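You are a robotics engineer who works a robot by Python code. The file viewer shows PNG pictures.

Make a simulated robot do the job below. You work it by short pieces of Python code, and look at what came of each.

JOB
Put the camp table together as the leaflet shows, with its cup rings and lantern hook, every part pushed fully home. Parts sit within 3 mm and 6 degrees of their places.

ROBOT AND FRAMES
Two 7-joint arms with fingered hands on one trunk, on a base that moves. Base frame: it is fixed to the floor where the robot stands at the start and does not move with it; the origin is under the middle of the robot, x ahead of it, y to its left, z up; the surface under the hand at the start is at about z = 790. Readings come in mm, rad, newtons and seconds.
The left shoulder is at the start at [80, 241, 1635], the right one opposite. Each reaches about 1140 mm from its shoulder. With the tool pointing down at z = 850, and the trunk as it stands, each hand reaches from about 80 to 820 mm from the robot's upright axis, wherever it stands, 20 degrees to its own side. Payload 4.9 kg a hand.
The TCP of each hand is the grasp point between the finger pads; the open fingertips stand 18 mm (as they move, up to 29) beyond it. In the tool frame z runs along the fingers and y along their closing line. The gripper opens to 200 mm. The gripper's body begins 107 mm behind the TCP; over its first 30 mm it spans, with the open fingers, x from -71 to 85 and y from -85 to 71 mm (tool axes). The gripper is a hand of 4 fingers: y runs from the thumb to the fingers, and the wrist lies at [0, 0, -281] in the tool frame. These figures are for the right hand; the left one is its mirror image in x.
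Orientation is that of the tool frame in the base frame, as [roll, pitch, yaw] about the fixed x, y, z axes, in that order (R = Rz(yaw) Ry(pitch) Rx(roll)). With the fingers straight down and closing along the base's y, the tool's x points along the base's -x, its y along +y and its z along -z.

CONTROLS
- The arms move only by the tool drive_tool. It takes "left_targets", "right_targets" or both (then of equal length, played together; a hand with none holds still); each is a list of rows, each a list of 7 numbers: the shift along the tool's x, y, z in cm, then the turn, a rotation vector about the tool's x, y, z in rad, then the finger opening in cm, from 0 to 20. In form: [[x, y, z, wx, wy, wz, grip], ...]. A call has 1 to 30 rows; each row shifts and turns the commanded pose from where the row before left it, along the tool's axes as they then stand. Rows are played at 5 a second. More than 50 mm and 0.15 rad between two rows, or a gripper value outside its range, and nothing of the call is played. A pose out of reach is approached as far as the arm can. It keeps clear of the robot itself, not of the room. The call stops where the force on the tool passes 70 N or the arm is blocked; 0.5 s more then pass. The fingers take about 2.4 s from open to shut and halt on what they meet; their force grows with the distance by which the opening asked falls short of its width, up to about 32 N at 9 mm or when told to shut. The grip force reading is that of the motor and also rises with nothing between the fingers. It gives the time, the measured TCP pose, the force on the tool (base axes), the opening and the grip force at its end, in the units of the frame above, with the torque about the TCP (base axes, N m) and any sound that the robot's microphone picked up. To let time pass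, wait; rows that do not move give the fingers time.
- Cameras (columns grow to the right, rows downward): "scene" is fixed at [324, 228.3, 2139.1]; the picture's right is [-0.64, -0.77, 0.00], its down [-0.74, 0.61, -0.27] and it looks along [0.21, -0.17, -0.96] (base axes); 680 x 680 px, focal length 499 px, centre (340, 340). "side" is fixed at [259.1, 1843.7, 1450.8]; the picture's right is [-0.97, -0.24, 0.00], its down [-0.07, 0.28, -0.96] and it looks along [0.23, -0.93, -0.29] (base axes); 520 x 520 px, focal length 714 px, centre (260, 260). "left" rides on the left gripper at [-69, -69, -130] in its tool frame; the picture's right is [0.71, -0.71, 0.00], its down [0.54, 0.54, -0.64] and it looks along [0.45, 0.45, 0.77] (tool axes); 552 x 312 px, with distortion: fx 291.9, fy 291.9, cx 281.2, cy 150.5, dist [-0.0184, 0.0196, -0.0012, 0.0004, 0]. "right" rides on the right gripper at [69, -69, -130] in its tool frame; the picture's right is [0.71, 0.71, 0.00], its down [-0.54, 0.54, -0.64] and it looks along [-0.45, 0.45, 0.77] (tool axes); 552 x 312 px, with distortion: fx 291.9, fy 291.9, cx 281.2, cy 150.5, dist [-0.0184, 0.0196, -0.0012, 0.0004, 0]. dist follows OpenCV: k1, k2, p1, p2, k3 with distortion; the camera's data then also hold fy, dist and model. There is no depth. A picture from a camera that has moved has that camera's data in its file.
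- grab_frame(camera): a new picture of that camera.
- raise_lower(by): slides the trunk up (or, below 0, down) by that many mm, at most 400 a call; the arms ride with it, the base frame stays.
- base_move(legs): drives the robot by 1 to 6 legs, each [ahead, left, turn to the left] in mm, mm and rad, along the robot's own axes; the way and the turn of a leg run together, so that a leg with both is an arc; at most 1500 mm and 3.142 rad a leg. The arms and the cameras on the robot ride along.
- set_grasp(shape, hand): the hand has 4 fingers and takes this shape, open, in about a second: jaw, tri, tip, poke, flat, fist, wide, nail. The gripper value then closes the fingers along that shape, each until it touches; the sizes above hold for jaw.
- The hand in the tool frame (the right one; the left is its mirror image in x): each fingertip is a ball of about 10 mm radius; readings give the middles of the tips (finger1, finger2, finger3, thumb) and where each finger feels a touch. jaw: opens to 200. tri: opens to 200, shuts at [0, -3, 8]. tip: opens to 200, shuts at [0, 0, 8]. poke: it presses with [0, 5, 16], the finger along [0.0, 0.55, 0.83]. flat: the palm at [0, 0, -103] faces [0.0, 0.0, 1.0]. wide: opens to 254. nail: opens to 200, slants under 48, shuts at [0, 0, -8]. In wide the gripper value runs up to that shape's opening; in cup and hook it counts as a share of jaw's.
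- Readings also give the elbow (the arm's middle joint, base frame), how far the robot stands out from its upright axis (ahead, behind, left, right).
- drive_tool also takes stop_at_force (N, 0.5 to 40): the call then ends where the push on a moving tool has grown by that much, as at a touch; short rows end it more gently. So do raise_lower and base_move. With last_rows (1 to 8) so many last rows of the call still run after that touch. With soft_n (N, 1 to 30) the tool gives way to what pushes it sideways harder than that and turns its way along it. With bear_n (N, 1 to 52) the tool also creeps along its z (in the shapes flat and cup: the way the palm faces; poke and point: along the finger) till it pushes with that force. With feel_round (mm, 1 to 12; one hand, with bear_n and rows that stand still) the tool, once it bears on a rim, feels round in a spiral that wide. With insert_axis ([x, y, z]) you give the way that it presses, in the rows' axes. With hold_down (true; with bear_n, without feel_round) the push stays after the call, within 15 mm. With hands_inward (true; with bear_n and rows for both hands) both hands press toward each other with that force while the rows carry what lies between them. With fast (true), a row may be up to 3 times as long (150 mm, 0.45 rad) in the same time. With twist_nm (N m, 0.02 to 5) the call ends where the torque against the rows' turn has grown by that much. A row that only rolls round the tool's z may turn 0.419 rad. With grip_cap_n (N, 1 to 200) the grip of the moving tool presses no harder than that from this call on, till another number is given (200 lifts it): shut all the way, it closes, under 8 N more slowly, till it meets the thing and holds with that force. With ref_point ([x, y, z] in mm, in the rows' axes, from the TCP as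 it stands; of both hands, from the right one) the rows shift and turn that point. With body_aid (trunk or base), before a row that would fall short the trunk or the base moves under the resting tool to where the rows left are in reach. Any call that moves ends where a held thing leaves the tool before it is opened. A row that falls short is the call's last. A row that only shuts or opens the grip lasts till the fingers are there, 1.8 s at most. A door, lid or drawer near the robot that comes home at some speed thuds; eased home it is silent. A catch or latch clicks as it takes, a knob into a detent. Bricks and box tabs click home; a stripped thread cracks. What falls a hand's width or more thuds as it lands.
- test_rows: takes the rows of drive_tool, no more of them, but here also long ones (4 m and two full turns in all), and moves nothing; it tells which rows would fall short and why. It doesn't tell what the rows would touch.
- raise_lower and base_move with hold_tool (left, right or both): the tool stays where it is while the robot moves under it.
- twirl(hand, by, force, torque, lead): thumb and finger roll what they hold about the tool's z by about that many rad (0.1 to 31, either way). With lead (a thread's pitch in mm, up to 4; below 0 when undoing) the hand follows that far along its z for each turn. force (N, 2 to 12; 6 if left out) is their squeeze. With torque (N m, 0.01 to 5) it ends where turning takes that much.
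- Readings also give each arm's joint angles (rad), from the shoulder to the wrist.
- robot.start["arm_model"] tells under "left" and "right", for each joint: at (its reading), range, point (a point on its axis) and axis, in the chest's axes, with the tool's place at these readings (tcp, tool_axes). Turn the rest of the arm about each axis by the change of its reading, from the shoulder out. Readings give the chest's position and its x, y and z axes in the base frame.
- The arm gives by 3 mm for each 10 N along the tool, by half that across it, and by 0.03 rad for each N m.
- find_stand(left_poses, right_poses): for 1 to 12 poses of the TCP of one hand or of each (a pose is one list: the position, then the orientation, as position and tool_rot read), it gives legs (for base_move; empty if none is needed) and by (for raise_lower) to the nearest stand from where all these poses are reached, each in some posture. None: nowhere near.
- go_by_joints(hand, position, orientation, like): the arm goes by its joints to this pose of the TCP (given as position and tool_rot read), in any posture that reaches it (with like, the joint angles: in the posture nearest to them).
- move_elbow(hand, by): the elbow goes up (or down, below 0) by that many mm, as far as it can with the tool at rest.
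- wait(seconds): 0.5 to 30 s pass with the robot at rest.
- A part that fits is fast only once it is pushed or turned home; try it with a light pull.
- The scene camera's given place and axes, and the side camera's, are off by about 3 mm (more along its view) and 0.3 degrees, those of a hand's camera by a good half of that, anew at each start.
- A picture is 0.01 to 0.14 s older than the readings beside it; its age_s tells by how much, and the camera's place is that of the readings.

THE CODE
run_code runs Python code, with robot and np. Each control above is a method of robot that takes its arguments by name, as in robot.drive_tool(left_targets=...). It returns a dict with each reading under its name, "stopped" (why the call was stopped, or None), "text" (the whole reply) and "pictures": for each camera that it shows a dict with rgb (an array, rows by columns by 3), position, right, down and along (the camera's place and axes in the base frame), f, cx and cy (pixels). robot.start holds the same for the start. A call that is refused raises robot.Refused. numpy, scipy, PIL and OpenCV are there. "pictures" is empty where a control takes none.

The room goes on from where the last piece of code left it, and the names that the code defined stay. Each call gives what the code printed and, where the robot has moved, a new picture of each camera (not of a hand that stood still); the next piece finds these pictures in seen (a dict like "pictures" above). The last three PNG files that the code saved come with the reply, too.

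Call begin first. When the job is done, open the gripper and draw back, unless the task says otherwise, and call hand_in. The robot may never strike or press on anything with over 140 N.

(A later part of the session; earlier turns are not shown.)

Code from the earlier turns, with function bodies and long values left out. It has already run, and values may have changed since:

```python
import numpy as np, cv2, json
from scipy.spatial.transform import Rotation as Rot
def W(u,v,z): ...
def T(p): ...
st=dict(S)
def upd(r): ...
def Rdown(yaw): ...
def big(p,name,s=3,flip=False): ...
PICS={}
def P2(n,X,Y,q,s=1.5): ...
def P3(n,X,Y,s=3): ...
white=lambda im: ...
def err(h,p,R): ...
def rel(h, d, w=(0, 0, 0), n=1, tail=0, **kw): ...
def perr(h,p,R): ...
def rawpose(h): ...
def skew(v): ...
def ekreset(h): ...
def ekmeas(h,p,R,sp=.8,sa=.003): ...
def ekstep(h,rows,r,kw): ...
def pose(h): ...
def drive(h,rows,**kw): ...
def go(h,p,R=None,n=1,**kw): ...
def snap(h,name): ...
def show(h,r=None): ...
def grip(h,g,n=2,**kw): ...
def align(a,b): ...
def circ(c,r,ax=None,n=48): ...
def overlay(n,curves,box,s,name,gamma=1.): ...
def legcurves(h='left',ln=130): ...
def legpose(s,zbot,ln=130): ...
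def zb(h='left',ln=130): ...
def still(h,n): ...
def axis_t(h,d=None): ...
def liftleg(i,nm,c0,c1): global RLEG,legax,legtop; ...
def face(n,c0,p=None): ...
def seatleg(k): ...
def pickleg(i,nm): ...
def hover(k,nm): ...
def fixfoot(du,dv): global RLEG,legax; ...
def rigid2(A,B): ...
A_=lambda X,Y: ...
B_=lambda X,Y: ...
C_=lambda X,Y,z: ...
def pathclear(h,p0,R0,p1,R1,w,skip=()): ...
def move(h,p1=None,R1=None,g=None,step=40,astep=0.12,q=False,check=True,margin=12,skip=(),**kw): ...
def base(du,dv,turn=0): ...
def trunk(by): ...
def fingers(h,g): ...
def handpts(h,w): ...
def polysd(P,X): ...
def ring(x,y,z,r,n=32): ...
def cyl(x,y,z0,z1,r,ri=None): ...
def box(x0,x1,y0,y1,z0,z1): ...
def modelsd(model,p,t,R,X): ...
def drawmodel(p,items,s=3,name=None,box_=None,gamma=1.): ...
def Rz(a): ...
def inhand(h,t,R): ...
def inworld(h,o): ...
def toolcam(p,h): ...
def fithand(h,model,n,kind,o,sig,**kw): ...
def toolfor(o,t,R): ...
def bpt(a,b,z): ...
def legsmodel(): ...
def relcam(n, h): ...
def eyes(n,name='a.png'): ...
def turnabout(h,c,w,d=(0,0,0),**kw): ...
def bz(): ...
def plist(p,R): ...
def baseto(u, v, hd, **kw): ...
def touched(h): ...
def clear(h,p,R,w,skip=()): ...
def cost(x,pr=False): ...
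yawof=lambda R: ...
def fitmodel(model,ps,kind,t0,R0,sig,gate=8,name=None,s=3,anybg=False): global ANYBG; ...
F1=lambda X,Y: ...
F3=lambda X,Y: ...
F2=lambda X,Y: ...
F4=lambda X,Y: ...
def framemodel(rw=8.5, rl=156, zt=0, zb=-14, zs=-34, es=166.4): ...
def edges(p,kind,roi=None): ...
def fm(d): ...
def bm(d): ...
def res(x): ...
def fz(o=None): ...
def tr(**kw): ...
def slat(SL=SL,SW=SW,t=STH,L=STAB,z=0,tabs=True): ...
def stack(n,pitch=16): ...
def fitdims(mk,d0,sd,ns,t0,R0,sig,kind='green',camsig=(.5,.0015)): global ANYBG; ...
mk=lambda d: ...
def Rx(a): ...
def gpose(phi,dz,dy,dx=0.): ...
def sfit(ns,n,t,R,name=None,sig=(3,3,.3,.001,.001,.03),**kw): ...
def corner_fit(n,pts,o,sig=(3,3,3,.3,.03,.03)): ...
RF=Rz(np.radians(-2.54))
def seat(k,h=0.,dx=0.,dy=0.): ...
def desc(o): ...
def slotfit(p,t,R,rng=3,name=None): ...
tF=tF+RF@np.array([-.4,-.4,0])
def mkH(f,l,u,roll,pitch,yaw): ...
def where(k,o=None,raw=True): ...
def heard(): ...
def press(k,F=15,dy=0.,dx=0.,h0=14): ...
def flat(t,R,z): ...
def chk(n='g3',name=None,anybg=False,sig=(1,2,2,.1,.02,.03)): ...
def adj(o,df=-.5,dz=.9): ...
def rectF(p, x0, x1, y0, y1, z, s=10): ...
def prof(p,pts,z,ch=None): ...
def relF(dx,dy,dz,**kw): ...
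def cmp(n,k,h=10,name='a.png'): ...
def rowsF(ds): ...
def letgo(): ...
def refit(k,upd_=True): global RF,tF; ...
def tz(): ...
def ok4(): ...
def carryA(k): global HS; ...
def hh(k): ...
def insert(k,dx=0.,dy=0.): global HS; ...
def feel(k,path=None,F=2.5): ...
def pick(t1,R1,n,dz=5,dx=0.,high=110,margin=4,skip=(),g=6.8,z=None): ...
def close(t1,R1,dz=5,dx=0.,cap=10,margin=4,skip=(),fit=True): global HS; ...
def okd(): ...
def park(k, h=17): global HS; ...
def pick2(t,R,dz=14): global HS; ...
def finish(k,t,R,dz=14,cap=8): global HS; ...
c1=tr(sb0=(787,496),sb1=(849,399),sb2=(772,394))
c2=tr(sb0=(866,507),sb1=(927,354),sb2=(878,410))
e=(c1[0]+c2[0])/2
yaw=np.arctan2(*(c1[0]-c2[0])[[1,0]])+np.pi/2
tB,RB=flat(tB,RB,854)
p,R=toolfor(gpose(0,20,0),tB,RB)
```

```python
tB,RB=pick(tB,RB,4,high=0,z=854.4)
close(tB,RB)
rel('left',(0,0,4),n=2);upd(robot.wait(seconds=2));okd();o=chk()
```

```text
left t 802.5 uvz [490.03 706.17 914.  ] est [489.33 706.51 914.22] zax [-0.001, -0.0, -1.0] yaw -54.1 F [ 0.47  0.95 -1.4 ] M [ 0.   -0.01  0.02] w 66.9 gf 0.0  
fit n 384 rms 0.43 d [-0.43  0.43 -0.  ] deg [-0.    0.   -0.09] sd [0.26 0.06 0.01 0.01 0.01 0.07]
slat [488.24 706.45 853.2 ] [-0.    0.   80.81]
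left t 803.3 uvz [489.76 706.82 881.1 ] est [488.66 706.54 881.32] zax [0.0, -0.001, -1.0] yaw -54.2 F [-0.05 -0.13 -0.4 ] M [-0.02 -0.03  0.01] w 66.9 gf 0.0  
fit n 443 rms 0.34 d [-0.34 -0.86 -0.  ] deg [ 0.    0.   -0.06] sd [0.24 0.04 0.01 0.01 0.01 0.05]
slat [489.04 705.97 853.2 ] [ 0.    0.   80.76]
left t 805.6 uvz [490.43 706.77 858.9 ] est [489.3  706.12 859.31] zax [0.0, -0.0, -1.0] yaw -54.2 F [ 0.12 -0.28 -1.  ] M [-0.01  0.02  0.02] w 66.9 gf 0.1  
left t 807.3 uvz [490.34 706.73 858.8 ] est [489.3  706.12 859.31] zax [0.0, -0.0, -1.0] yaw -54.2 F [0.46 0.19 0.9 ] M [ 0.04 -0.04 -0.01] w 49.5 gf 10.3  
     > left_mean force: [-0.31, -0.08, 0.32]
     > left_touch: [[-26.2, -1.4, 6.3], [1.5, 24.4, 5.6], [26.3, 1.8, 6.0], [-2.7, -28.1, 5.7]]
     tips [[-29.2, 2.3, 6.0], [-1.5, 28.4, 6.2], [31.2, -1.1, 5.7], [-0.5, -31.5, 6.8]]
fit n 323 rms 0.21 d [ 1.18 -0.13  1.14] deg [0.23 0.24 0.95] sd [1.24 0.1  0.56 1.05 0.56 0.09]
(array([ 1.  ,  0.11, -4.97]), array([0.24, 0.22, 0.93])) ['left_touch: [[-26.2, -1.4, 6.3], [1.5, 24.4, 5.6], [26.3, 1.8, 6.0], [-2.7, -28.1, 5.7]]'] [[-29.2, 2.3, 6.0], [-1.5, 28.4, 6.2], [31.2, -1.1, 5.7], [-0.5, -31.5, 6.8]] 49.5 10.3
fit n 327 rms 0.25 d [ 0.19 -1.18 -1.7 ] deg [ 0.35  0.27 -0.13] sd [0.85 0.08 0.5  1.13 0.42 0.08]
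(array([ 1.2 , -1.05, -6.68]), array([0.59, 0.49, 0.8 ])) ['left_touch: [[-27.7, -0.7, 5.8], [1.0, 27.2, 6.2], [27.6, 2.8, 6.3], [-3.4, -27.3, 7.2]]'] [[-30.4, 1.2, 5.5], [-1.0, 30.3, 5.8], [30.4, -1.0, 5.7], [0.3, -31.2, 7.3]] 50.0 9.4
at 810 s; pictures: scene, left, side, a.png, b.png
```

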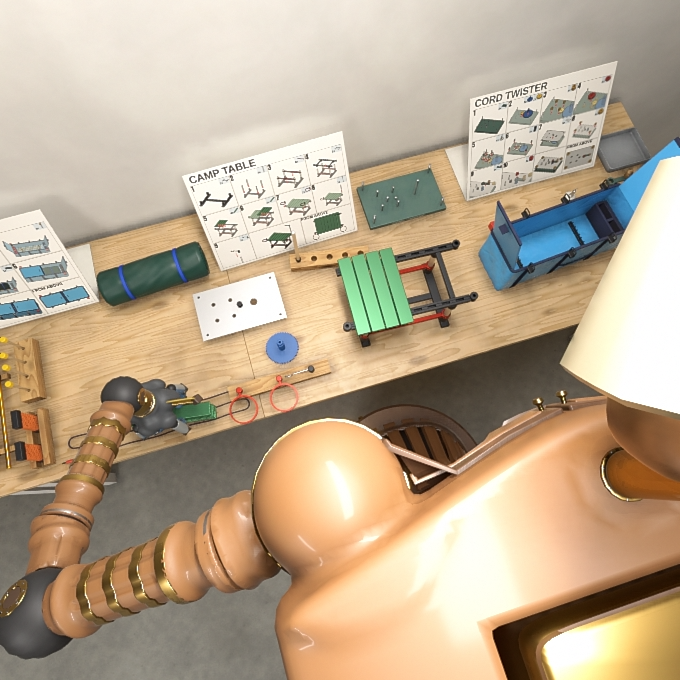

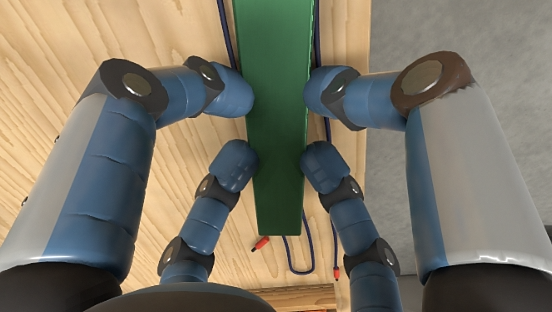

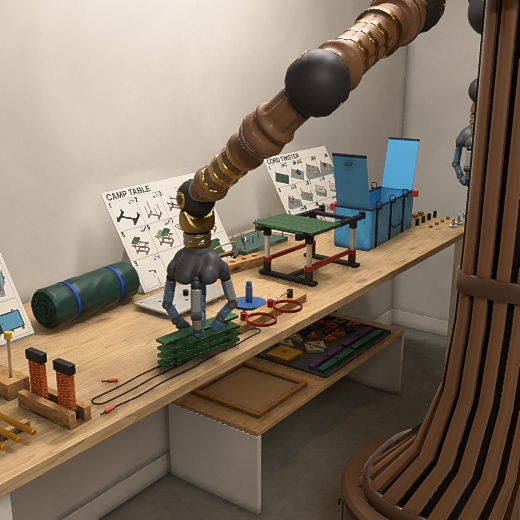

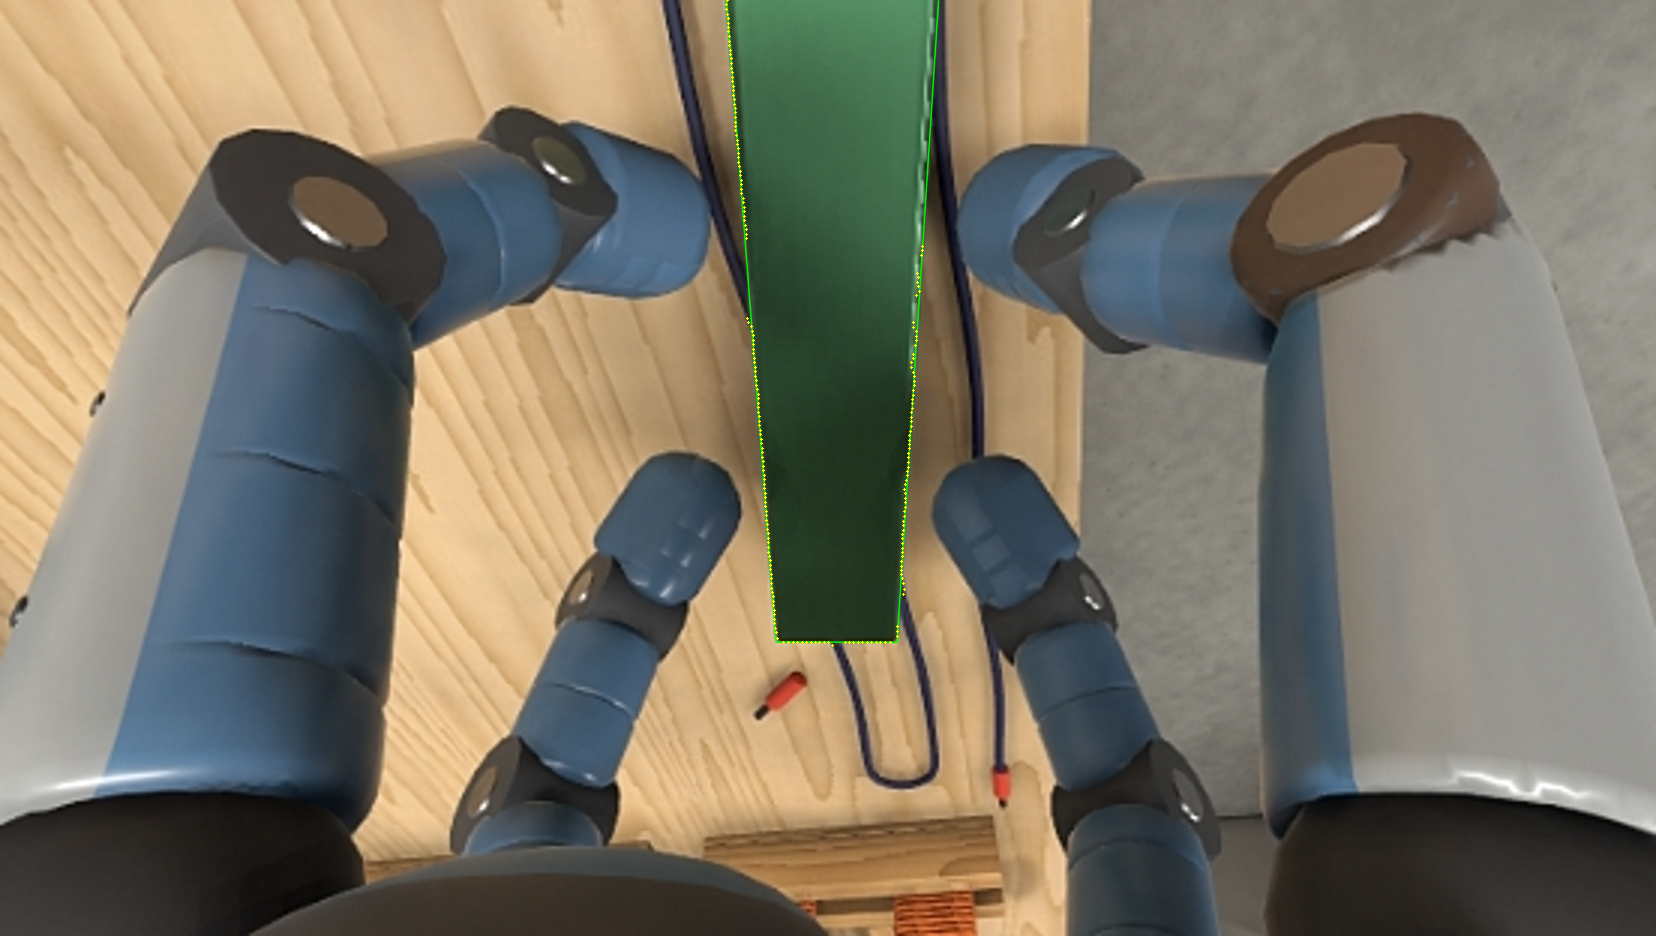

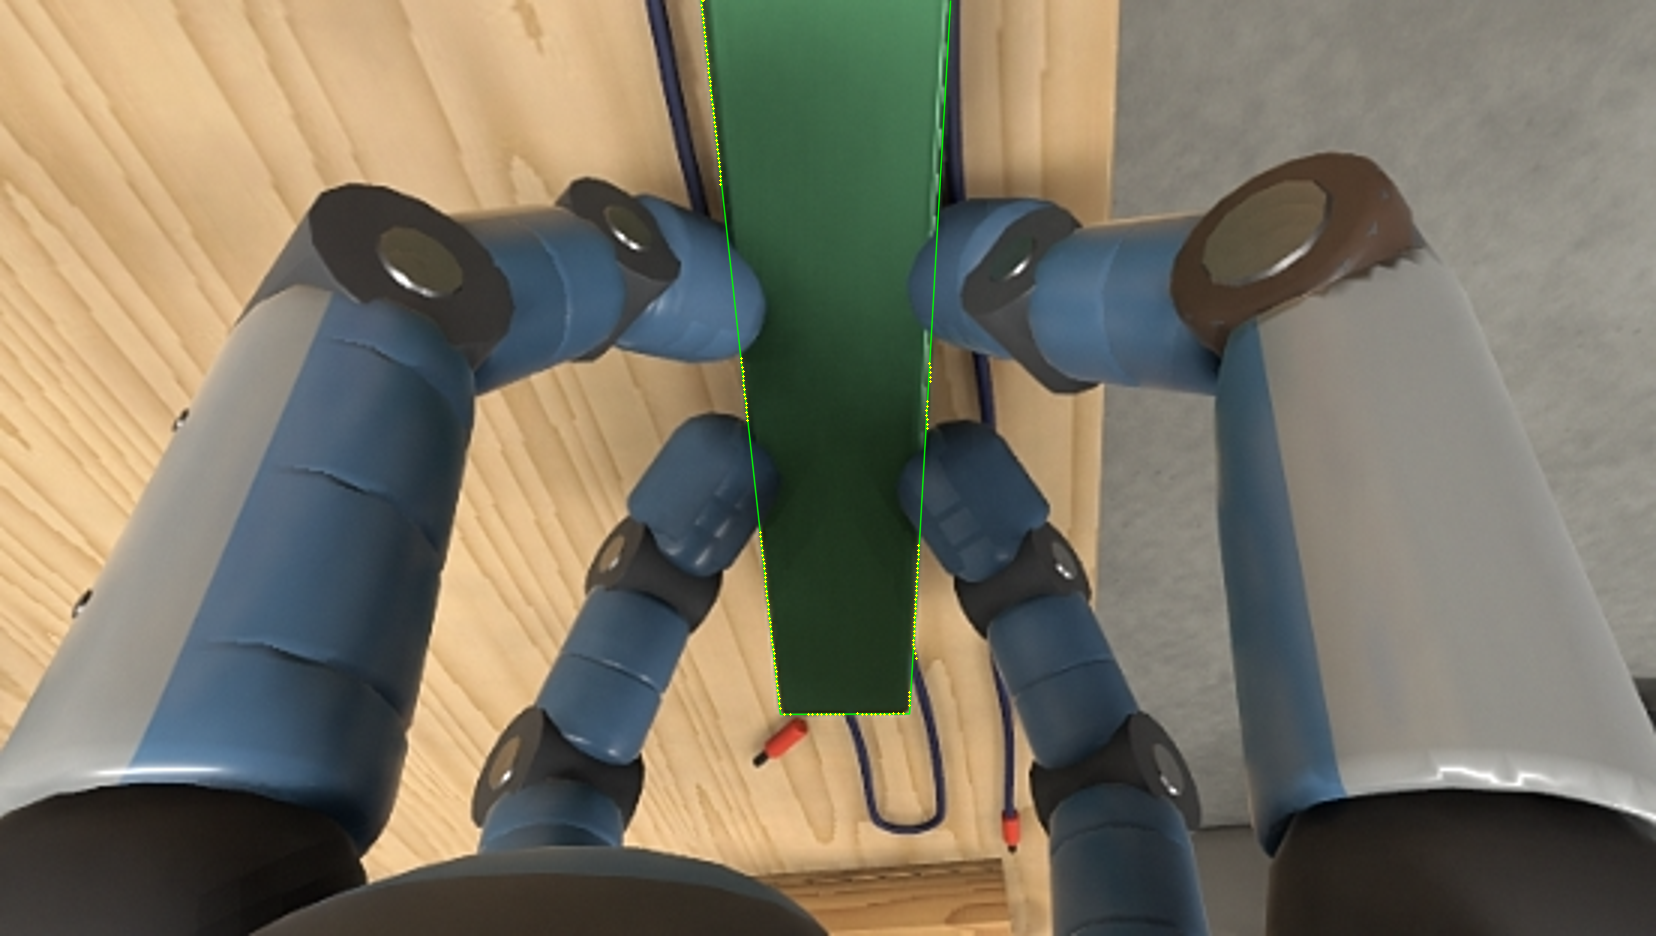

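```python
HS=o
upd(robot.wait(seconds=5));okd();o=chk();assert abs(desc(o)[0][2]-desc(HS)[0][2])<1.2 and abs(desc(o)[1][0])<3
def carryB(k):
    global HS
    p,R=pose('left')
    move('left',W(*T(p)[:2],880),q=True,step=20);okd()
    move('left',W(660,680,900),q=True,step=30);okd()
    HS=chk('g4',None,sig=(2,2,1,.03,.01,.03))
    move('left',W(600,450,1010),Rdown(np.radians(-95)),q=True,step=30,astep=.1);okd()
    move('left',W(620,250,1010),Rdown(np.radians(-135)),q=True,step=30,astep=.1);okd()
    t,R=park(k-1)
    return pick2(t,R)
HS=o
t3,R3=carryB(4)
```

```text
fit n 311 rms 0.23 d [ 0.51 -0.42  0.81] deg [ 1.43  1.24 -0.36] sd [1.07 0.1  0.59 0.96 0.51 0.1 ]
(array([ 1.73, -1.48, -5.87]), array([2.01, 1.74, 0.47])) ['left_touch: [[-29.4, -0.9, 6.1], [1.4, 27.7, 6.2], [26.9, 3.5, 6.2], [-5.5, -26.9, 6.6]]'] [[-31.4, 0.0, 5.7], [-0.9, 29.6, 7.0], [32.2, -0.8, 5.8], [0.8, -31.8, 5.9]] 52.1 10.3
fit n 483 rms 0.14 d [ 0.8  -0.11 -0.47] deg [ 0.04 -0.    0.02] sd [0.96 0.05 0.27 0.84 0.24 0.04]
(array([ 2.52, -1.57, -6.37]), array([2.05, 1.74, 0.49])) ['left_touch: [[-28.9, -0.8, 6.7], [1.2, 27.3, 6.6], [26.9, 4.1, 6.2], [-5.2, -27.0, 5.5]]'] [[-31.4, 0.0, 5.7], [-0.9, 29.6, 7.0], [32.2, -0.8, 5.8], [0.8, -31.8, 5.9]] 52.0 10.2
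fit n 206 rms 0.43 d [0.07 0.12 0.24] deg [-0.54 -0.36 -0.05] sd [0.5  0.14 0.6  0.81 0.37 0.11]
(array([ 2.6 , -1.46, -6.13]), array([1.51, 1.37, 0.43])) ['left_touch: [[-28.6, -2.0, 6.7], [0.9, 28.3, 6.2], [26.9, 3.9, 5.9], [-5.1, -26.7, 6.5]]'] [[-30.7, 0.8, 7.3], [-0.9, 29.6, 7.0], [32.2, -0.8, 5.8], [-0.3, -31.8, 7.0]] 50.6 10.3
left t 825.6 uvz [619.48  65.74 979.3 ] est [620.52  65.   979.7 ] zax [0.022, -0.027, -0.999] yaw -138.4 F [ 0.28  0.12 -0.1 ] M [-0.03  0.02  0.  ] w 50.6 gf 10.1  
     > left_touch: [[-29.4, -2.1, 6.9], [1.0, 28.2, 5.4], [27.3, 3.9, 6.1], [-5.1, -27.7, 7.1]]
park (array([-0.5,  1.9, 18.1]), array([ 0. ,  0.2, -0.1])) True
left t 830.1 uvz [ 623.24   64.28 1000.7 ] est [ 622.92   64.69 1000.63] zax [-0.0, -0.0, -1.0] yaw -138.0 F [-0.15  0.37  0.  ] M [ 0.01 -0.02 -0.01] w 67.6 gf 0.1
at 830 s; pictures: scene, left, side, a.png
```

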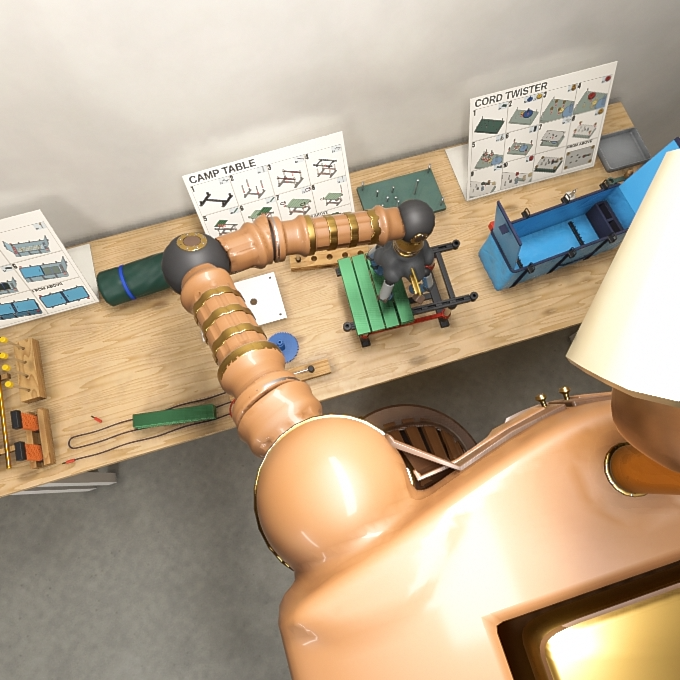

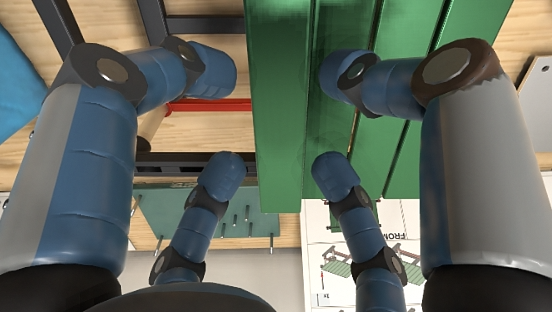

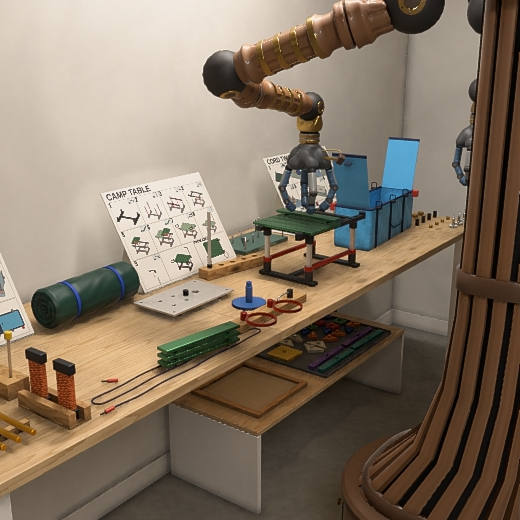

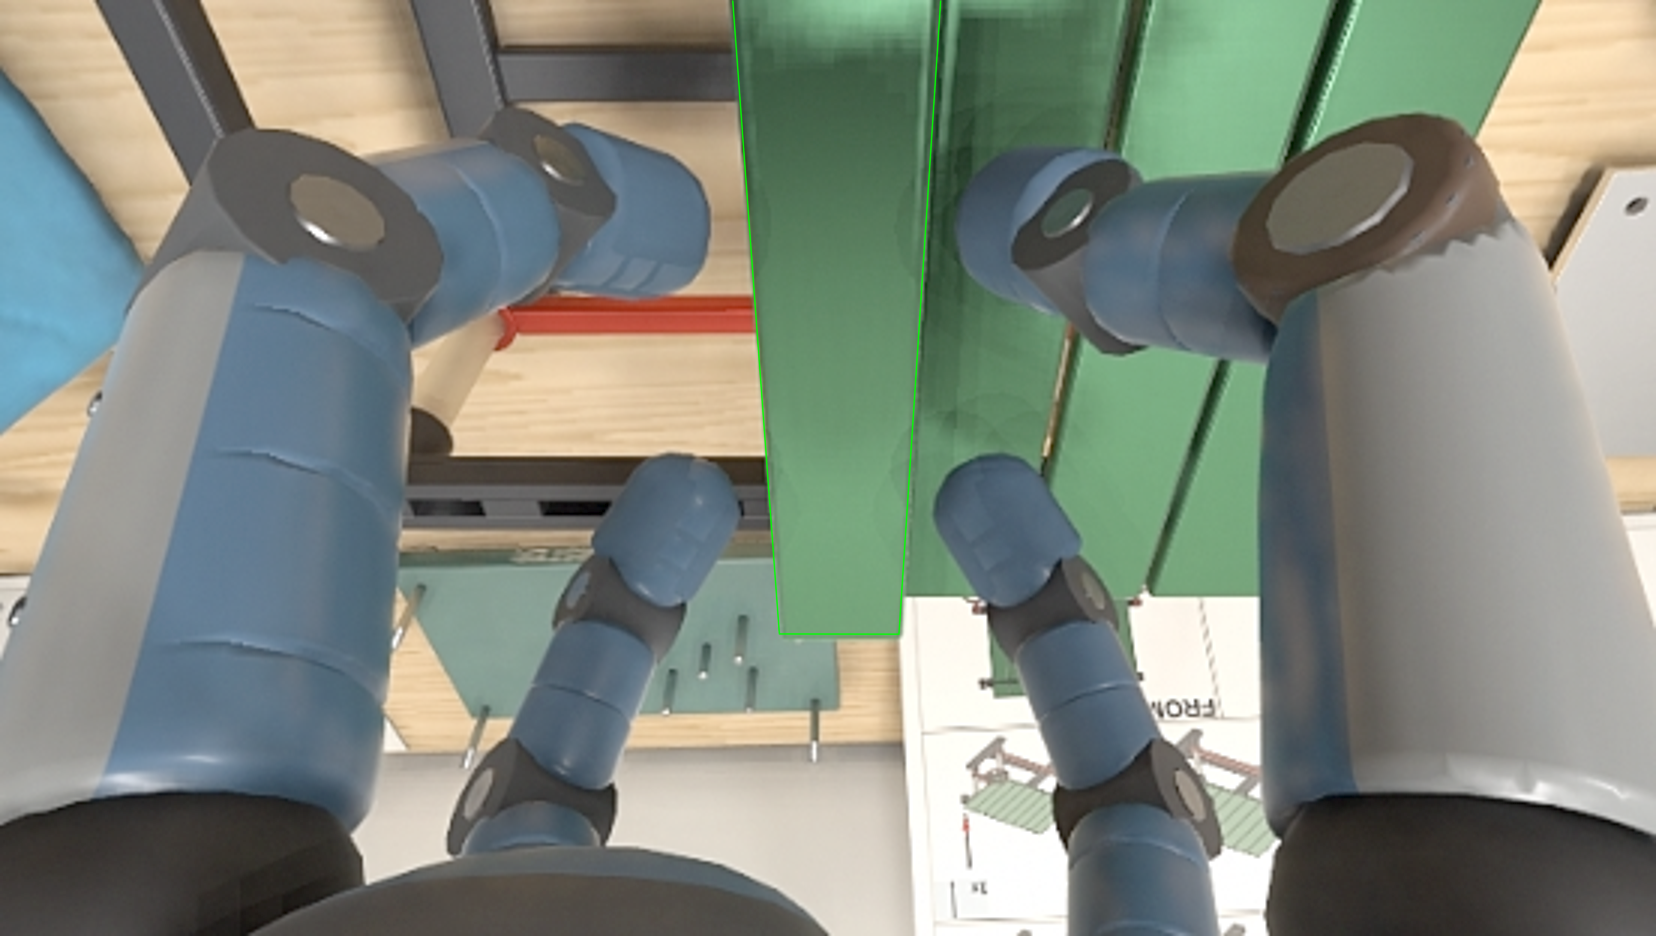

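```python
def fin(k,t,R):
    ok=finish(k,t,R);print('in',ok)
    snap('left','h5');big(PICS['h5'],'c.png',2)
    for f in('a.png','b.png'):
        if ok: os.remove(f)
    if ok:
        letgo();h_=press(k,dy=3 if k==7 else 0);rel('left',(0,0,30),n=2);ekreset('left');return h_
import os
print(fin(4,t3,R3))
```

```text
left t 831.8 uvz [623.51  64.39 984.1 ] est [622.91  64.79 984.49] zax [-0.0, -0.0, -1.0] yaw -138.0 F [ 0.99 -0.56 -0.4 ] M [0.04 0.02 0.01] w 67.6 gf 0.0  
left t 833.7 uvz [622.79  64.31 986.3 ] est [622.9   64.75 984.65] zax [-0.0, -0.0, -1.0] yaw -138.0 F [0.54 0.01 2.9 ] M [0.02 0.03 0.04] w 47.1 gf 8.5  
     > left_mean force: [0.27, -0.05, 1.22]
     > left_touch: [[-26.5, -1.9, 17.1], [2.3, 26.3, 17.1], [28.3, 3.1, 16.9], [-3.9, -27.6, 16.5]]
     tips [[-30.2, 1.6, 7.3], [-2.5, 30.1, 6.3], [30.1, -2.4, 6.5], [0.2, -29.0, 6.6]]
fit n 176 rms 0.25 d [-0.56 -0.17  0.07] deg [-0.05 -0.02  0.31] sd [1.08 0.09 0.63 0.57 0.27 0.09]
(array([ -0.73,  -0.07, -15.02]), array([-0.05, -0.03,  0.28])) ['left_touch: [[-27.4, -3.9, 17.0], [2.7, 26.7, 17.4], [28.2, 3.6, 16.6], [-4.2, -28.8, 15.6]]'] [[-30.2, 1.6, 7.3], [-2.5, 30.1, 6.3], [30.1, -2.4, 6.5], [0.2, -29.0, 6.6]] 46.8 7.9
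fit n 152 rms 0.27 d [-0.    0.01  0.04] deg [-0.   -0.02 -0.  ] sd [1.   0.07 0.31 0.28 0.17 0.08]
(array([ -0.73,  -0.06, -14.98]), array([-0.05, -0.05,  0.27])) ['left_touch: [[-27.7, -2.7, 16.6], [4.0, 27.3, 17.2], [27.0, 2.9, 16.3], [-4.6, -28.9, 16.4]]'] [[-30.2, 1.6, 7.3], [-2.5, 30.1, 6.3], [30.1, -2.4, 6.5], [0.2, -29.0, 6.6]] 46.8 8.4
left t 837.5 uvz [622.97  26.55 981.2 ] est [622.52  26.1  982.63] zax [-0.001, 0.001, -1.0] yaw -138.3 F [-0.28 -0.12 -1.1 ] M [ 0.04 -0.03  0.03] w 46.8 gf 8.4  
     > left_touch: [[-27.4, -2.9, 16.7], [2.4, 26.8, 16.4], [27.4, 2.8, 17.1], [-4.4, -29.9, 15.9]]
fit n 147 rms 0.23 d [0.11 0.03 0.08] deg [-0.   -0.06  0.04] sd [0.36 0.07 0.25 0.28 0.16 0.08]
(array([ -0.62,  -0.03, -14.9 ]), array([-0.06, -0.11,  0.31])) ['left_touch: [[-27.4, -2.9, 16.7], [2.4, 26.8, 16.4], [27.4, 2.8, 17.1], [-4.4, -29.9, 15.9]]'] [[-30.2, 1.6, 7.3], [-2.5, 30.1, 6.3], [30.1, -2.4, 6.5], [0.2, -29.0, 6.6]] 46.8 8.4
left t 837.9 uvz [623.21  26.76 978.2 ] est [622.46  26.1  979.15] zax [-0.002, 0.001, -1.0] yaw -138.3 F [-0.66 -0.49 -0.8 ] M [-0.03  0.01  0.  ] w 46.8 gf 7.6  
     > left_touch: [[-26.5, -3.0, 17.4], [2.2, 26.9, 16.6], [27.1, 3.0, 17.1], [-3.9, -29.4, 15.5]]
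slots [(75.0, 6.0, -0.18, -0.91, 96.0, 46.0)]
(0, 0) [ 1.9 -0.8 10.7] [0.29 0.34 2.  ] [ 0.06  0.14 -0.01] []
(0, 0) [1.4 0.8 8.4] [-0.29  0.42  0.5 ] [0.04 0.03 0.03] []
(-0.8, 0) [1.1 1.1 8.3] [ 0.63 -1.25  2.3 ] [0.   0.08 0.03] []
(0.8, 0) [1.4 1.  8.3] [-2.18 -1.02  2.2 ] [0.01 0.08 0.02] []
(0.8, 0.7) [2.4 1.2 9.5] [-1.27 -1.62  2.2 ] [-0.01  0.06  0.02] []
(-0.8, 0.7) [2.2 1.2 9.5] [ 0.23 -1.85  1.7 ] [-0.03  0.05  0.01] []
(-0.8, -0.7) [1.6 1.5 8. ] [-0.15 -0.17  0.5 ] [-0.05 -0.02  0.  ] []
(0.8, -0.7) [0.1 0.4 6.7] [-2.42  0.61  1.3 ] [-0.03  0.12  0.  ] []
[0.2 0.5 6.2] [-1.95 -0.27  0.7 ] [0.02 0.09 0.01] []
[ 2.5 -0.2  5.5] [-1.71 -1.36  0.9 ] [-0.01  0.07  0.02] []
[ 2.5 -0.2  5.4] [-2.16 -0.79  2.  ] [ 0.01  0.08 -0.01] []
in True
[] ['left_touch: [-, -, [33.8, -0.1, 19.4], [0.1, -39.7, 18.7]]'] 58.9
left t 854.9 uvz [620.64  25.9  985.9 ] est [621.01  25.99 987.15] zax [-0.002, 0.001, -1.0] yaw -137.5 F [-0.59  0.62 -0.1 ] M [-0.02  0.02  0.01] w 3.7 gf 0.0  
press 4 touch 2.6 end 2.1 ['heard: snap'] [] [-1.24  0.89 15.3 ] [[-12.8, 0.1, 7.9], [-0.3, 13.5, 7.9], [12.3, -0.5, 8.1], [0.0, -12.8, 8.6]]
['heard: snap']
at 859 s; pictures: scene, left, side, c.png
```

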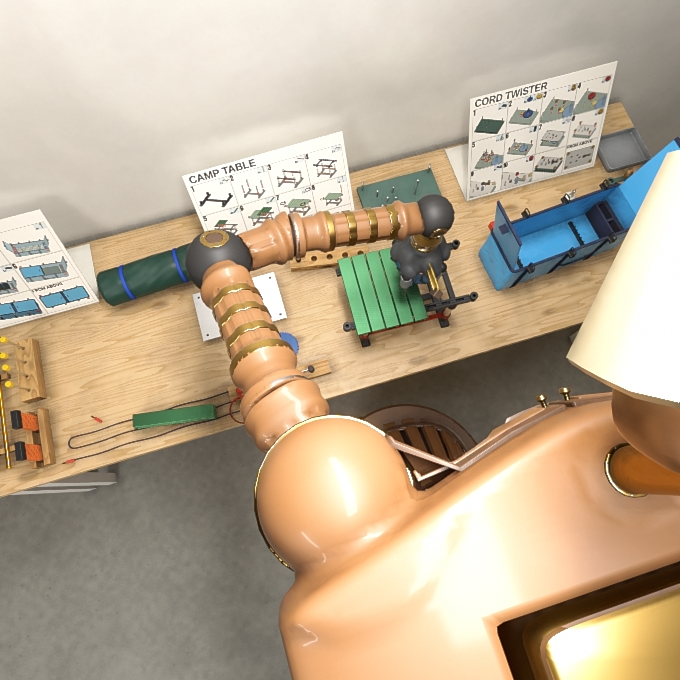

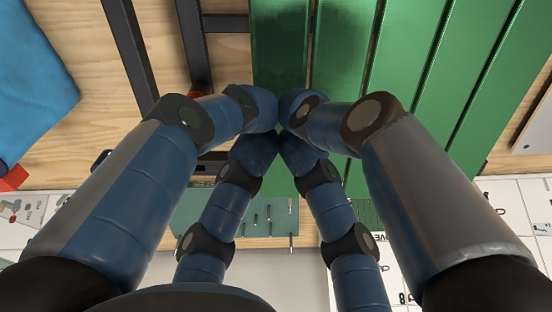

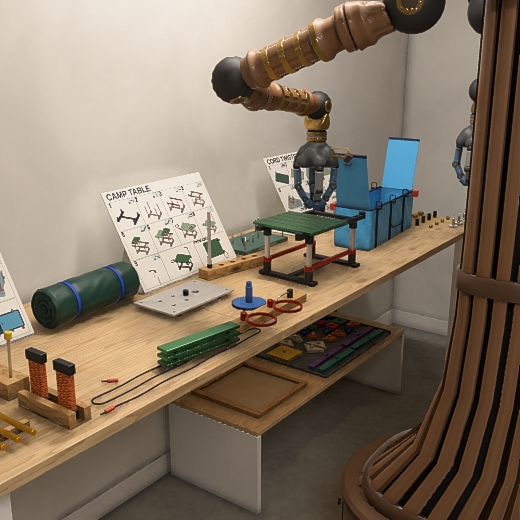

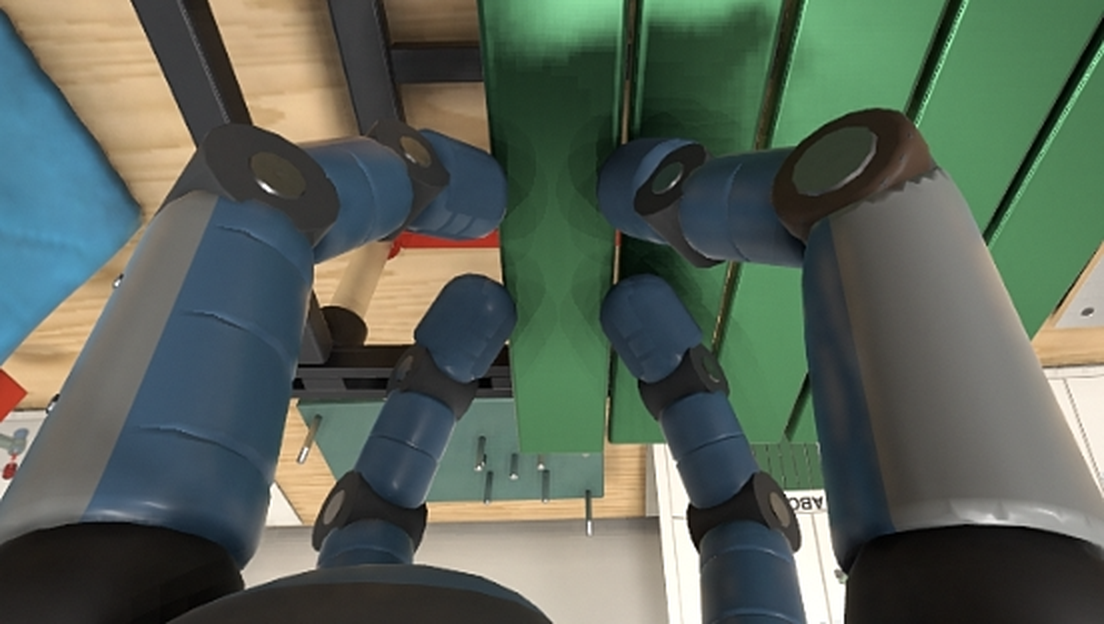

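```python
refit(5)
def fetchB(n):
    global tB,RB,HS
    move('left',W(610,250,1030),q=True,g=6.8)
    move('left',W(540,560,1000),Rdown(np.radians(-80)),q=True)
    tB,RB=pick(tB,RB,n,high=90,z=790.4+16*n)
    close(tB,RB)
    rel('left',(0,0,4),n=2);upd(robot.wait(seconds=2));okd();HS=chk()
    upd(robot.wait(seconds=2));okd();o=chk();assert abs(desc(o)[0][2]-desc(HS)[0][2])<1.5 and abs(desc(o)[1][0])<3.5
    HS=o;os.remove('b.png')
fetchB(3)
t3,R3=carryB(5)
```

```text
left t 860.2 uvz [ 575.58   -0.09 1024.1 ] est [ 575.19    0.66 1023.9 ] zax [0.003, -0.001, -1.0] yaw -137.5 F [-0.29 -0.34  0.4 ] M [-0.02  0.02  0.02] w 67.0 gf 0.0  
[(75.0, 5.0, -1.78, 0.57), (75.0, 6.0, -1.61, 0.71), (-75.0, 1.0, -2.86, -1.29), (-75.0, 5.0, -0.65, 0.14), (-75.0, 6.0, -0.57, 0.13)]
left t 861.7 uvz [ 609.9    -9.59 1010.3 ] est [ 609.45  -10.16 1009.21] zax [0.001, 0.0, -1.0] yaw -137.5 F [ 0.39 -0.16 -0.5 ] M [0.02 0.01 0.03] w 139.2 gf 0.1  
[(75.0, 5.0, -1.23, 0.64), (75.0, 6.0, -1.12, 0.51), (75.0, 7.0, -0.89, 0.83)]
frame shift [-1.69  0.17] 0.33651358754444477
[620.49  44.78 947.8 ] [ 0.    0.   -2.66]
left t 869.7 uvz [491.13 704.57 898.4 ] est [489.73 705.54 898.36] zax [-0.0, -0.001, -1.0] yaw -54.3 F [ 0.45 -0.03 -1.1 ] M [ 0.01  0.   -0.02] w 67.6 gf 0.1  
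fit n 400 rms 0.48 d [ 0.9   0.91 -0.  ] deg [-0.    0.    0.02] sd [0.26 0.06 0.01 0.01 0.01 0.07]
slat [488.28 707.01 837.2 ] [-0.    0.   80.78]
left t 871.1 uvz [488.7  708.32 865.3 ] est [488.37 707.28 865.38] zax [-0.0, -0.0, -1.0] yaw -54.2 F [ 0.66  0.49 -0.1 ] M [0.03 0.01 0.01] w 67.6 gf 0.2  
fit n 441 rms 0.42 d [-0.11 -0.58 -0.  ] deg [0.   0.   0.08] sd [0.25 0.04 0.01 0.01 0.01 0.05]
slat [488.84 706.8  837.2 ] [ 0.    0.   80.86]
left t 872.6 uvz [490.12 707.51 843.4 ] est [488.84 706.8  843.4 ] zax [0.0, 0.0, -1.0] yaw -54.1 F [ 0.15  2.23 -0.2 ] M [-0.04  0.01  0.  ] w 67.6 gf 0.1  
left t 874.4 uvz [489.48 706.7  842.1 ] est [488.94 706.78 843.17] zax [-0.0, -0.0, -1.0] yaw -54.2 F [ 0.34  1.01 -0.5 ] M [ 0.02 -0.    0.  ] w 52.4 gf 9.9  
     > left_mean force: [0.07, -0.03, 0.17]
     > left_touch: [[-29.2, -4.2, 7.3], [4.2, 27.6, 7.2], [29.3, 4.0, 7.7], [-4.4, -29.4, 7.5]]
     tips [[-35.4, 1.9, 7.4], [-1.7, 32.8, 7.2], [34.6, -1.9, 7.5], [0.2, -34.0, 6.8]]
fit n 312 rms 0.28 d [ 1.38 -0.14  0.15] deg [ 0.45 -0.73  1.66] sd [1.29 0.14 0.66 0.94 0.65 0.11]
(array([ 1.38, -0.14, -6.05]), array([ 0.43, -0.74,  1.65])) ['left_touch: [[-29.2, -4.2, 7.3], [4.2, 27.6, 7.2], [29.3, 4.0, 7.7], [-4.4, -29.4, 7.5]]'] [[-35.4, 1.9, 7.4], [-1.7, 32.8, 7.2], [34.6, -1.9, 7.5], [0.2, -34.0, 6.8]] 52.4 9.9
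fit n 317 rms 0.25 d [-0.19  0.06  0.03] deg [-0.26 -0.05 -0.91] sd [0.83 0.09 0.59 0.94 0.47 0.09]
(array([ 1.19, -0.09, -6.02]), array([ 0.19, -0.78,  0.75])) ['left_touch: [[-28.6, -4.0, 6.9], [3.7, 28.0, 6.8], [30.2, 3.5, 6.4], [-5.2, -29.0, 7.0]]'] [[-34.2, 0.4, 7.3], [-1.7, 32.8, 7.2], [35.0, -1.3, 7.0], [0.2, -34.0, 6.8]] 52.4 10.2
fit n 320 rms 0.28 d [ 0.05  0.14 -0.02] deg [-0.5   0.1   0.22] sd [0.8  0.1  0.62 0.96 0.47 0.09]
(array([ 1.24,  0.06, -6.05]), array([-0.32, -0.68,  0.96])) ['left_touch: [[-28.8, -3.9, 7.1], [3.7, 27.4, 6.5], [30.9, 4.1, 7.7], [-4.9, -30.1, 6.8]]'] [[-34.2, 0.4, 7.3], [-1.7, 32.8, 7.2], [35.0, -1.3, 7.0], [-0.5, -35.0, 7.9]] 52.5 9.8
fit n 516 rms 0.13 d [0.68 0.13 0.98] deg [ 0.15  0.77 -0.09] sd [0.95 0.05 0.25 0.83 0.26 0.04]
(array([ 1.91,  0.2 , -5.06]), array([-0.17,  0.09,  0.87])) ['left_touch: [[-29.2, -3.2, 7.2], [4.6, 28.7, 6.3], [29.6, 3.8, 7.1], [-4.7, -29.6, 6.7]]'] [[-34.2, 0.4, 7.3], [-1.7, 32.8, 7.2], [35.0, -1.3, 7.0], [-0.1, -34.0, 6.5]] 52.5 9.6
fit n 229 rms 0.23 d [ 0.95 -0.1   0.11] deg [-1.47 -0.86 -0.05] sd [1.67 0.1  0.38 0.98 0.63 0.07]
(array([ 2.86,  0.12, -4.95]), array([-1.64, -0.77,  0.83])) ['left_touch: [[-29.5, -4.0, 7.8], [4.2, 27.4, 7.2], [29.9, 3.6, 7.3], [-5.8, -28.9, 6.7]]'] [[-34.2, 0.4, 7.3], [-1.7, 32.8, 7.2], [35.0, -1.3, 7.0], [-0.1, -34.0, 6.5]] 52.8 10.1
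left t 890.1 uvz [618.02  24.92 978.3 ] est [617.51  25.85 978.8 ] zax [-0.012, 0.029, -1.0] yaw -138.5 F [-0.35 -0.47 -0.4 ] M [-0.03  0.02  0.01] w 52.2 gf 10.2  
     > left_touch: [[-29.1, -4.2, 7.1], [3.5, 27.7, 6.7], [29.7, 4.3, 7.4], [-5.2, -29.4, 7.8]]
park (array([ 0.6, -1.4, 19.1]), array([-0.2, -0.1, -0.1])) True
left t 894.9 uvz [620.67  25.05 999.5 ] est [ 620.35   24.91 1000.22] zax [-0.001, 0.001, -1.0] yaw -137.7 F [-0.72  0.68 -0.2 ] M [0.03 0.01 0.04] w 68.6 gf 0.1
at 895 s; pictures: scene, left, side, a.png
```

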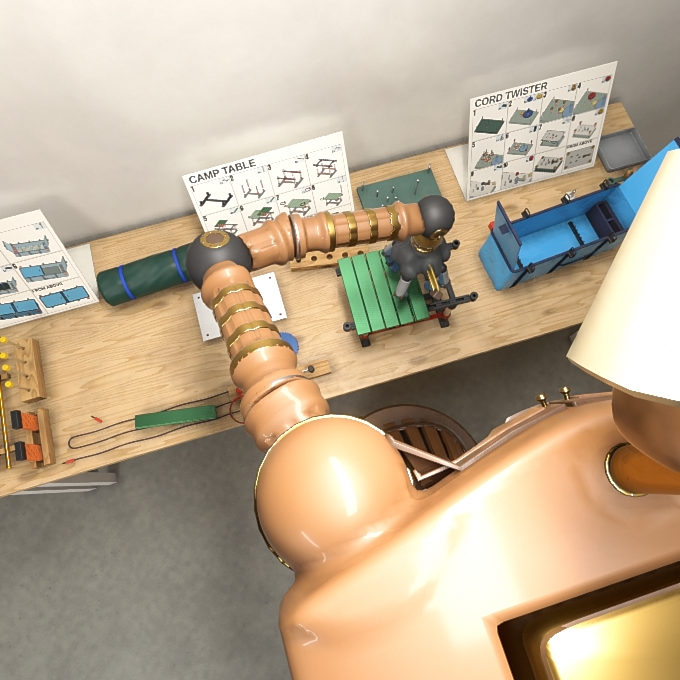

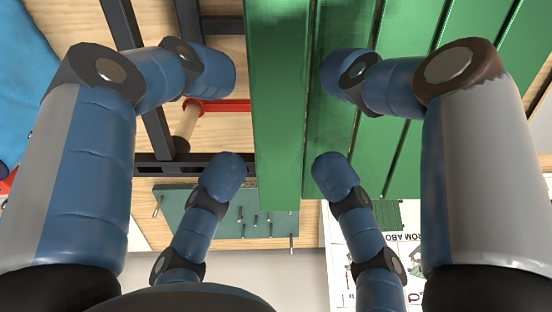

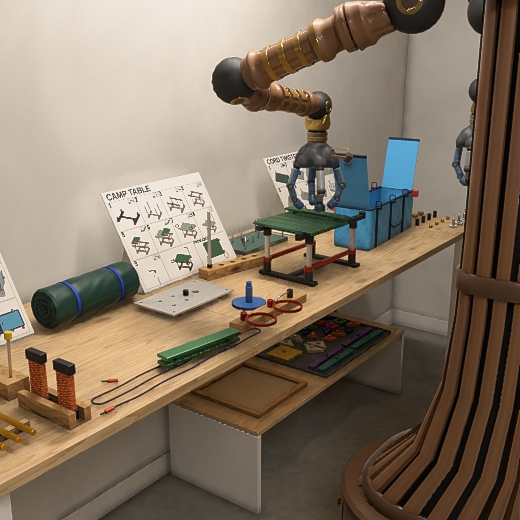

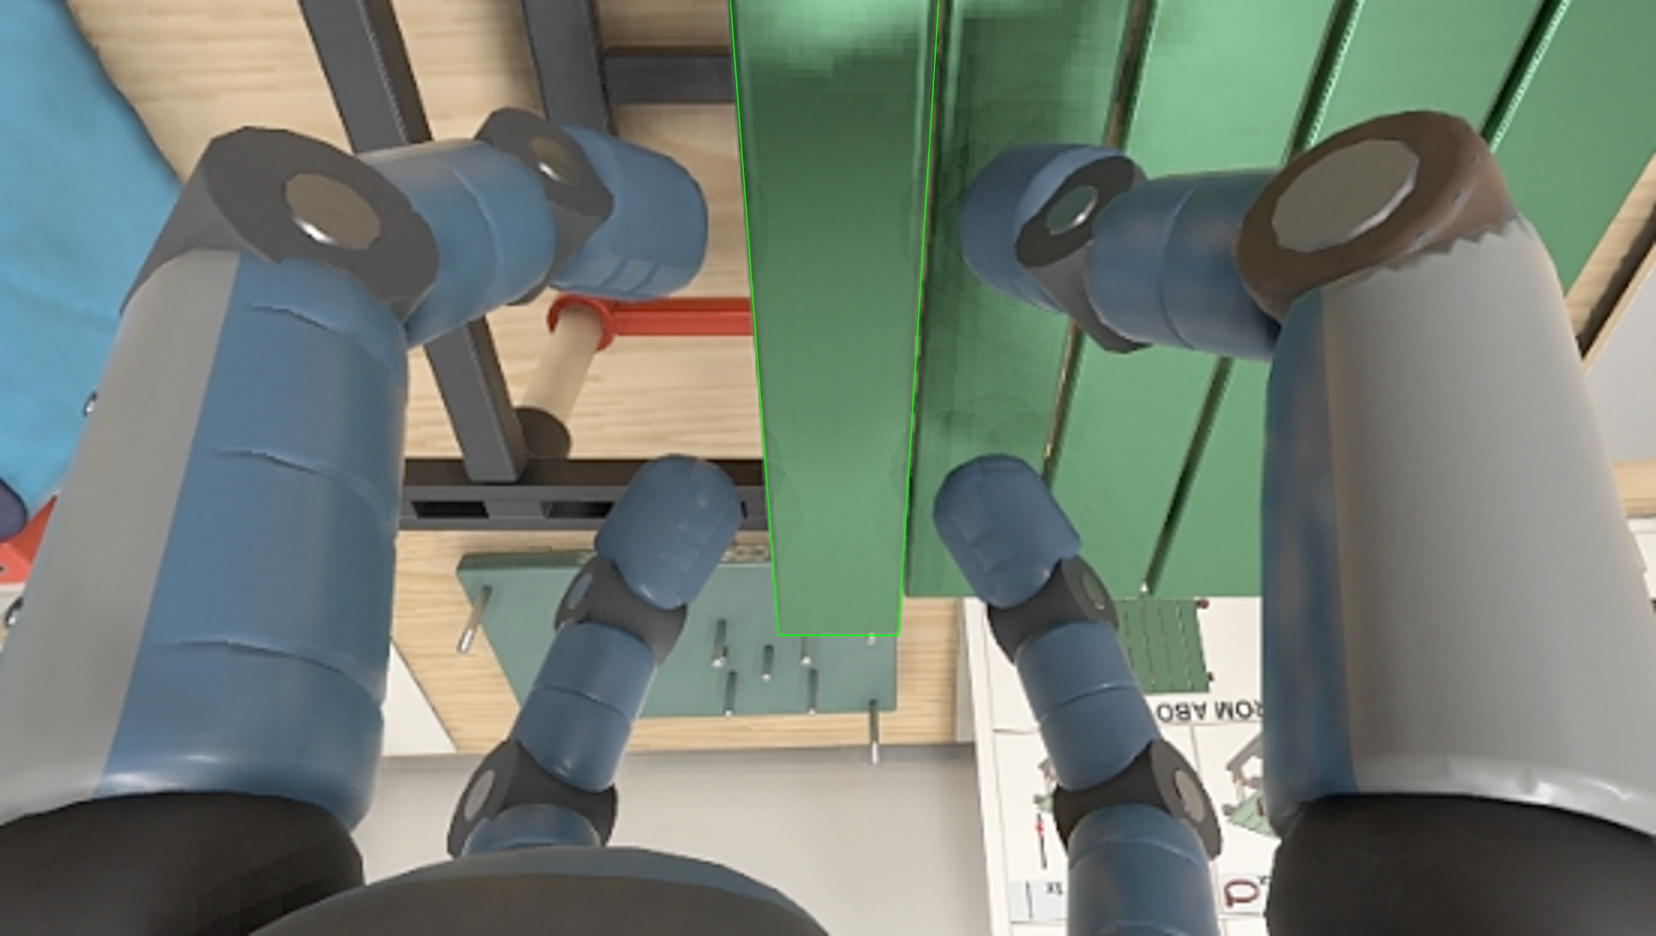

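```python
tF=tF+RF@np.array([.25,.22,0]);RF=RF@Rot.from_rotvec([0,0,np.radians(-.12)]).as_matrix()
_slotfit=slotfit
KMIN=5
def slotfit(*a,**k): return [s for s in _slotfit(*a,**k) if s[1]>=KMIN]
print(fin(5,t3,R3))
```

```text
left t 896.3 uvz [620.76  25.09 985.4 ] est [620.3   24.9  984.77] zax [-0.0, 0.001, -1.0] yaw -137.7 F [ 0.28 -1.18  0.5 ] M [ 0.03 -0.01  0.04] w 68.6 gf 0.1  
left t 898.2 uvz [621.08  25.87 985.6 ] est [620.38  25.   984.85] zax [-0.001, 0.001, -1.0] yaw -137.7 F [0.25 0.43 2.6 ] M [0.02 0.1  0.01] w 44.5 gf 8.1  
     > left_mean force: [0.22, -0.04, 1.18]
     > left_touch: [[-29.0, -2.2, 16.9], [3.3, 28.7, 18.8], [27.8, 2.7, 17.3], [-4.8, -28.1, 17.4]]
     tips [[-30.6, 2.1, 6.3], [-2.1, 30.9, 6.9], [30.5, -2.2, 7.0], [-0.1, -27.6, 7.1]]
fit n 237 rms 0.27 d [ 0.27 -0.94 -0.72] deg [ 0.01 -0.23  0.35] sd [3.05 0.06 0.45 0.57 0.45 0.07]
(array([  0.16,  -1.02, -16.09]), array([-0.04, -0.27,  0.34])) ['left_touch: [[-27.9, -1.9, 16.1], [2.5, 28.6, 16.8], [25.7, 2.2, 17.7], [-4.0, -28.3, 16.8]]'] [[-30.2, 2.8, 6.4], [-2.9, 30.1, 7.5], [29.1, -2.7, 7.1], [-0.1, -27.6, 7.1]] 43.4 8.0
fit n 116 rms 0.24 d [-0.4   0.01 -0.05] deg [-0.02  0.02 -0.05] sd [0.8  0.1  0.3  0.29 0.17 0.14]
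(array([ -0.25,  -1.02, -16.14]), array([-0.05, -0.24,  0.29])) ['left_touch: [[-27.8, -2.8, 17.1], [2.6, 28.2, 16.8], [25.3, 1.9, 17.9], [-4.2, -28.1, 17.3]]'] [[-30.2, 2.8, 6.4], [-2.9, 30.1, 7.5], [29.1, -2.7, 7.1], [-0.1, -27.6, 7.1]] 43.4 8.0
left t 902.0 uvz [617.8  -10.08 985.6 ] est [618.75  -9.57 984.27] zax [-0.004, 0.001, -1.0] yaw -138.1 F [ 0.61  0.36 -0.8 ] M [0.01 0.01 0.  ] w 43.4 gf 8.0  
     > left_touch: [[-27.5, -2.5, 16.8], [1.2, 28.4, 16.7], [25.9, 1.7, 18.4], [-3.6, -28.3, 17.1]]
fit n 125 rms 0.33 d [0.54 0.02 0.19] deg [-0.01 -0.19 -0.01] sd [1.29 0.12 0.48 0.28 0.47 0.15]
(array([  0.29,  -0.99, -15.95]), array([-0.06, -0.43,  0.27])) ['left_touch: [[-27.5, -2.5, 16.8], [1.2, 28.4, 16.7], [25.9, 1.7, 18.4], [-3.6, -28.3, 17.1]]'] [[-30.2, 2.8, 6.4], [-2.9, 30.1, 7.5], [29.1, -2.7, 7.1], [-0.1, -27.6, 7.1]] 43.4 8.0
left t 902.5 uvz [617.95  -7.85 979.2 ] est [618.37  -9.27 980.19] zax [-0.007, 0.002, -1.0] yaw -138.1 F [ 0.34 -0.29 -0.9 ] M [0.04 0.02 0.02] w 43.4 gf 7.6  
     > left_touch: [[-27.5, -2.0, 16.4], [1.5, 28.4, 17.5], [26.0, 1.8, 18.6], [-3.6, -27.9, 16.8]]
slots [(75.0, 7.0, 0.82, -1.49, 82.0, 69.0)]
(0, 0) [0.3 0.5 9.7] [ 0.17 -0.15  1.8 ] [0.01 0.08 0.  ] []
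(0, 0) [0.4 0.5 9.6] [-0.25  0.33  2.9 ] [0.03 0.1  0.01] []
(-0.8, 0) [0.1 0.4 9.6] [ 1.22 -0.58  2.  ] [0.05 0.08 0.02] []
(0.8, 0) [0.7 0.7 9.6] [0.12 0.48 2.6 ] [-0.02  0.12  0.01] []
(0.8, 0.7) [1.1 0.6 9.9] [-1.21 -0.72  1.8 ] [-0.01  0.12  0.04] []
(-0.8, 0.7) [0.3 1.5 9.4] [-1.25 -0.63  0.9 ] [0.   0.   0.02] []
(-0.8, -0.7) [0.3 0.4 8.5] [-0.16  0.91  2.5 ] [ 0.1   0.06 -0.04] []
(0.8, -0.7) [-0.1  0.1  8.1] [-0.91  1.14  1.9 ] [0.1  0.07 0.  ] []
(1.6, -0.7) [ 0.7 -0.7 10.3] [-0.8  0.1  1.9] [0.01 0.1  0.02] []
(1.6, 0.7) [1.2 1.8 8.3] [ 0.26 -0.11  1.9 ] [-0.    0.03 -0.02] []
(1.6, 1.4) [0.9 1.9 8.4] [ 1.68 -1.68  2.1 ] [-0.07 -0.02 -0.02] []
(-1.6, 1.4) [0.6 2.5 8.7] [ 5.56 -1.36  2.6 ] [-0.01 -0.07 -0.09] []
(-1.6, -1.4) [0.7 0.7 8.5] [3.91 1.53 2.2 ] [ 0.03 -0.01 -0.1 ] []
(1.6, -1.4) [3.  0.1 8.4] [ 0.08 -0.18 -0.2 ] [-0.01 -0.02  0.02] []
in False
None
at 920 s; pictures: scene, left, side, b.png, a.png, c.png
```

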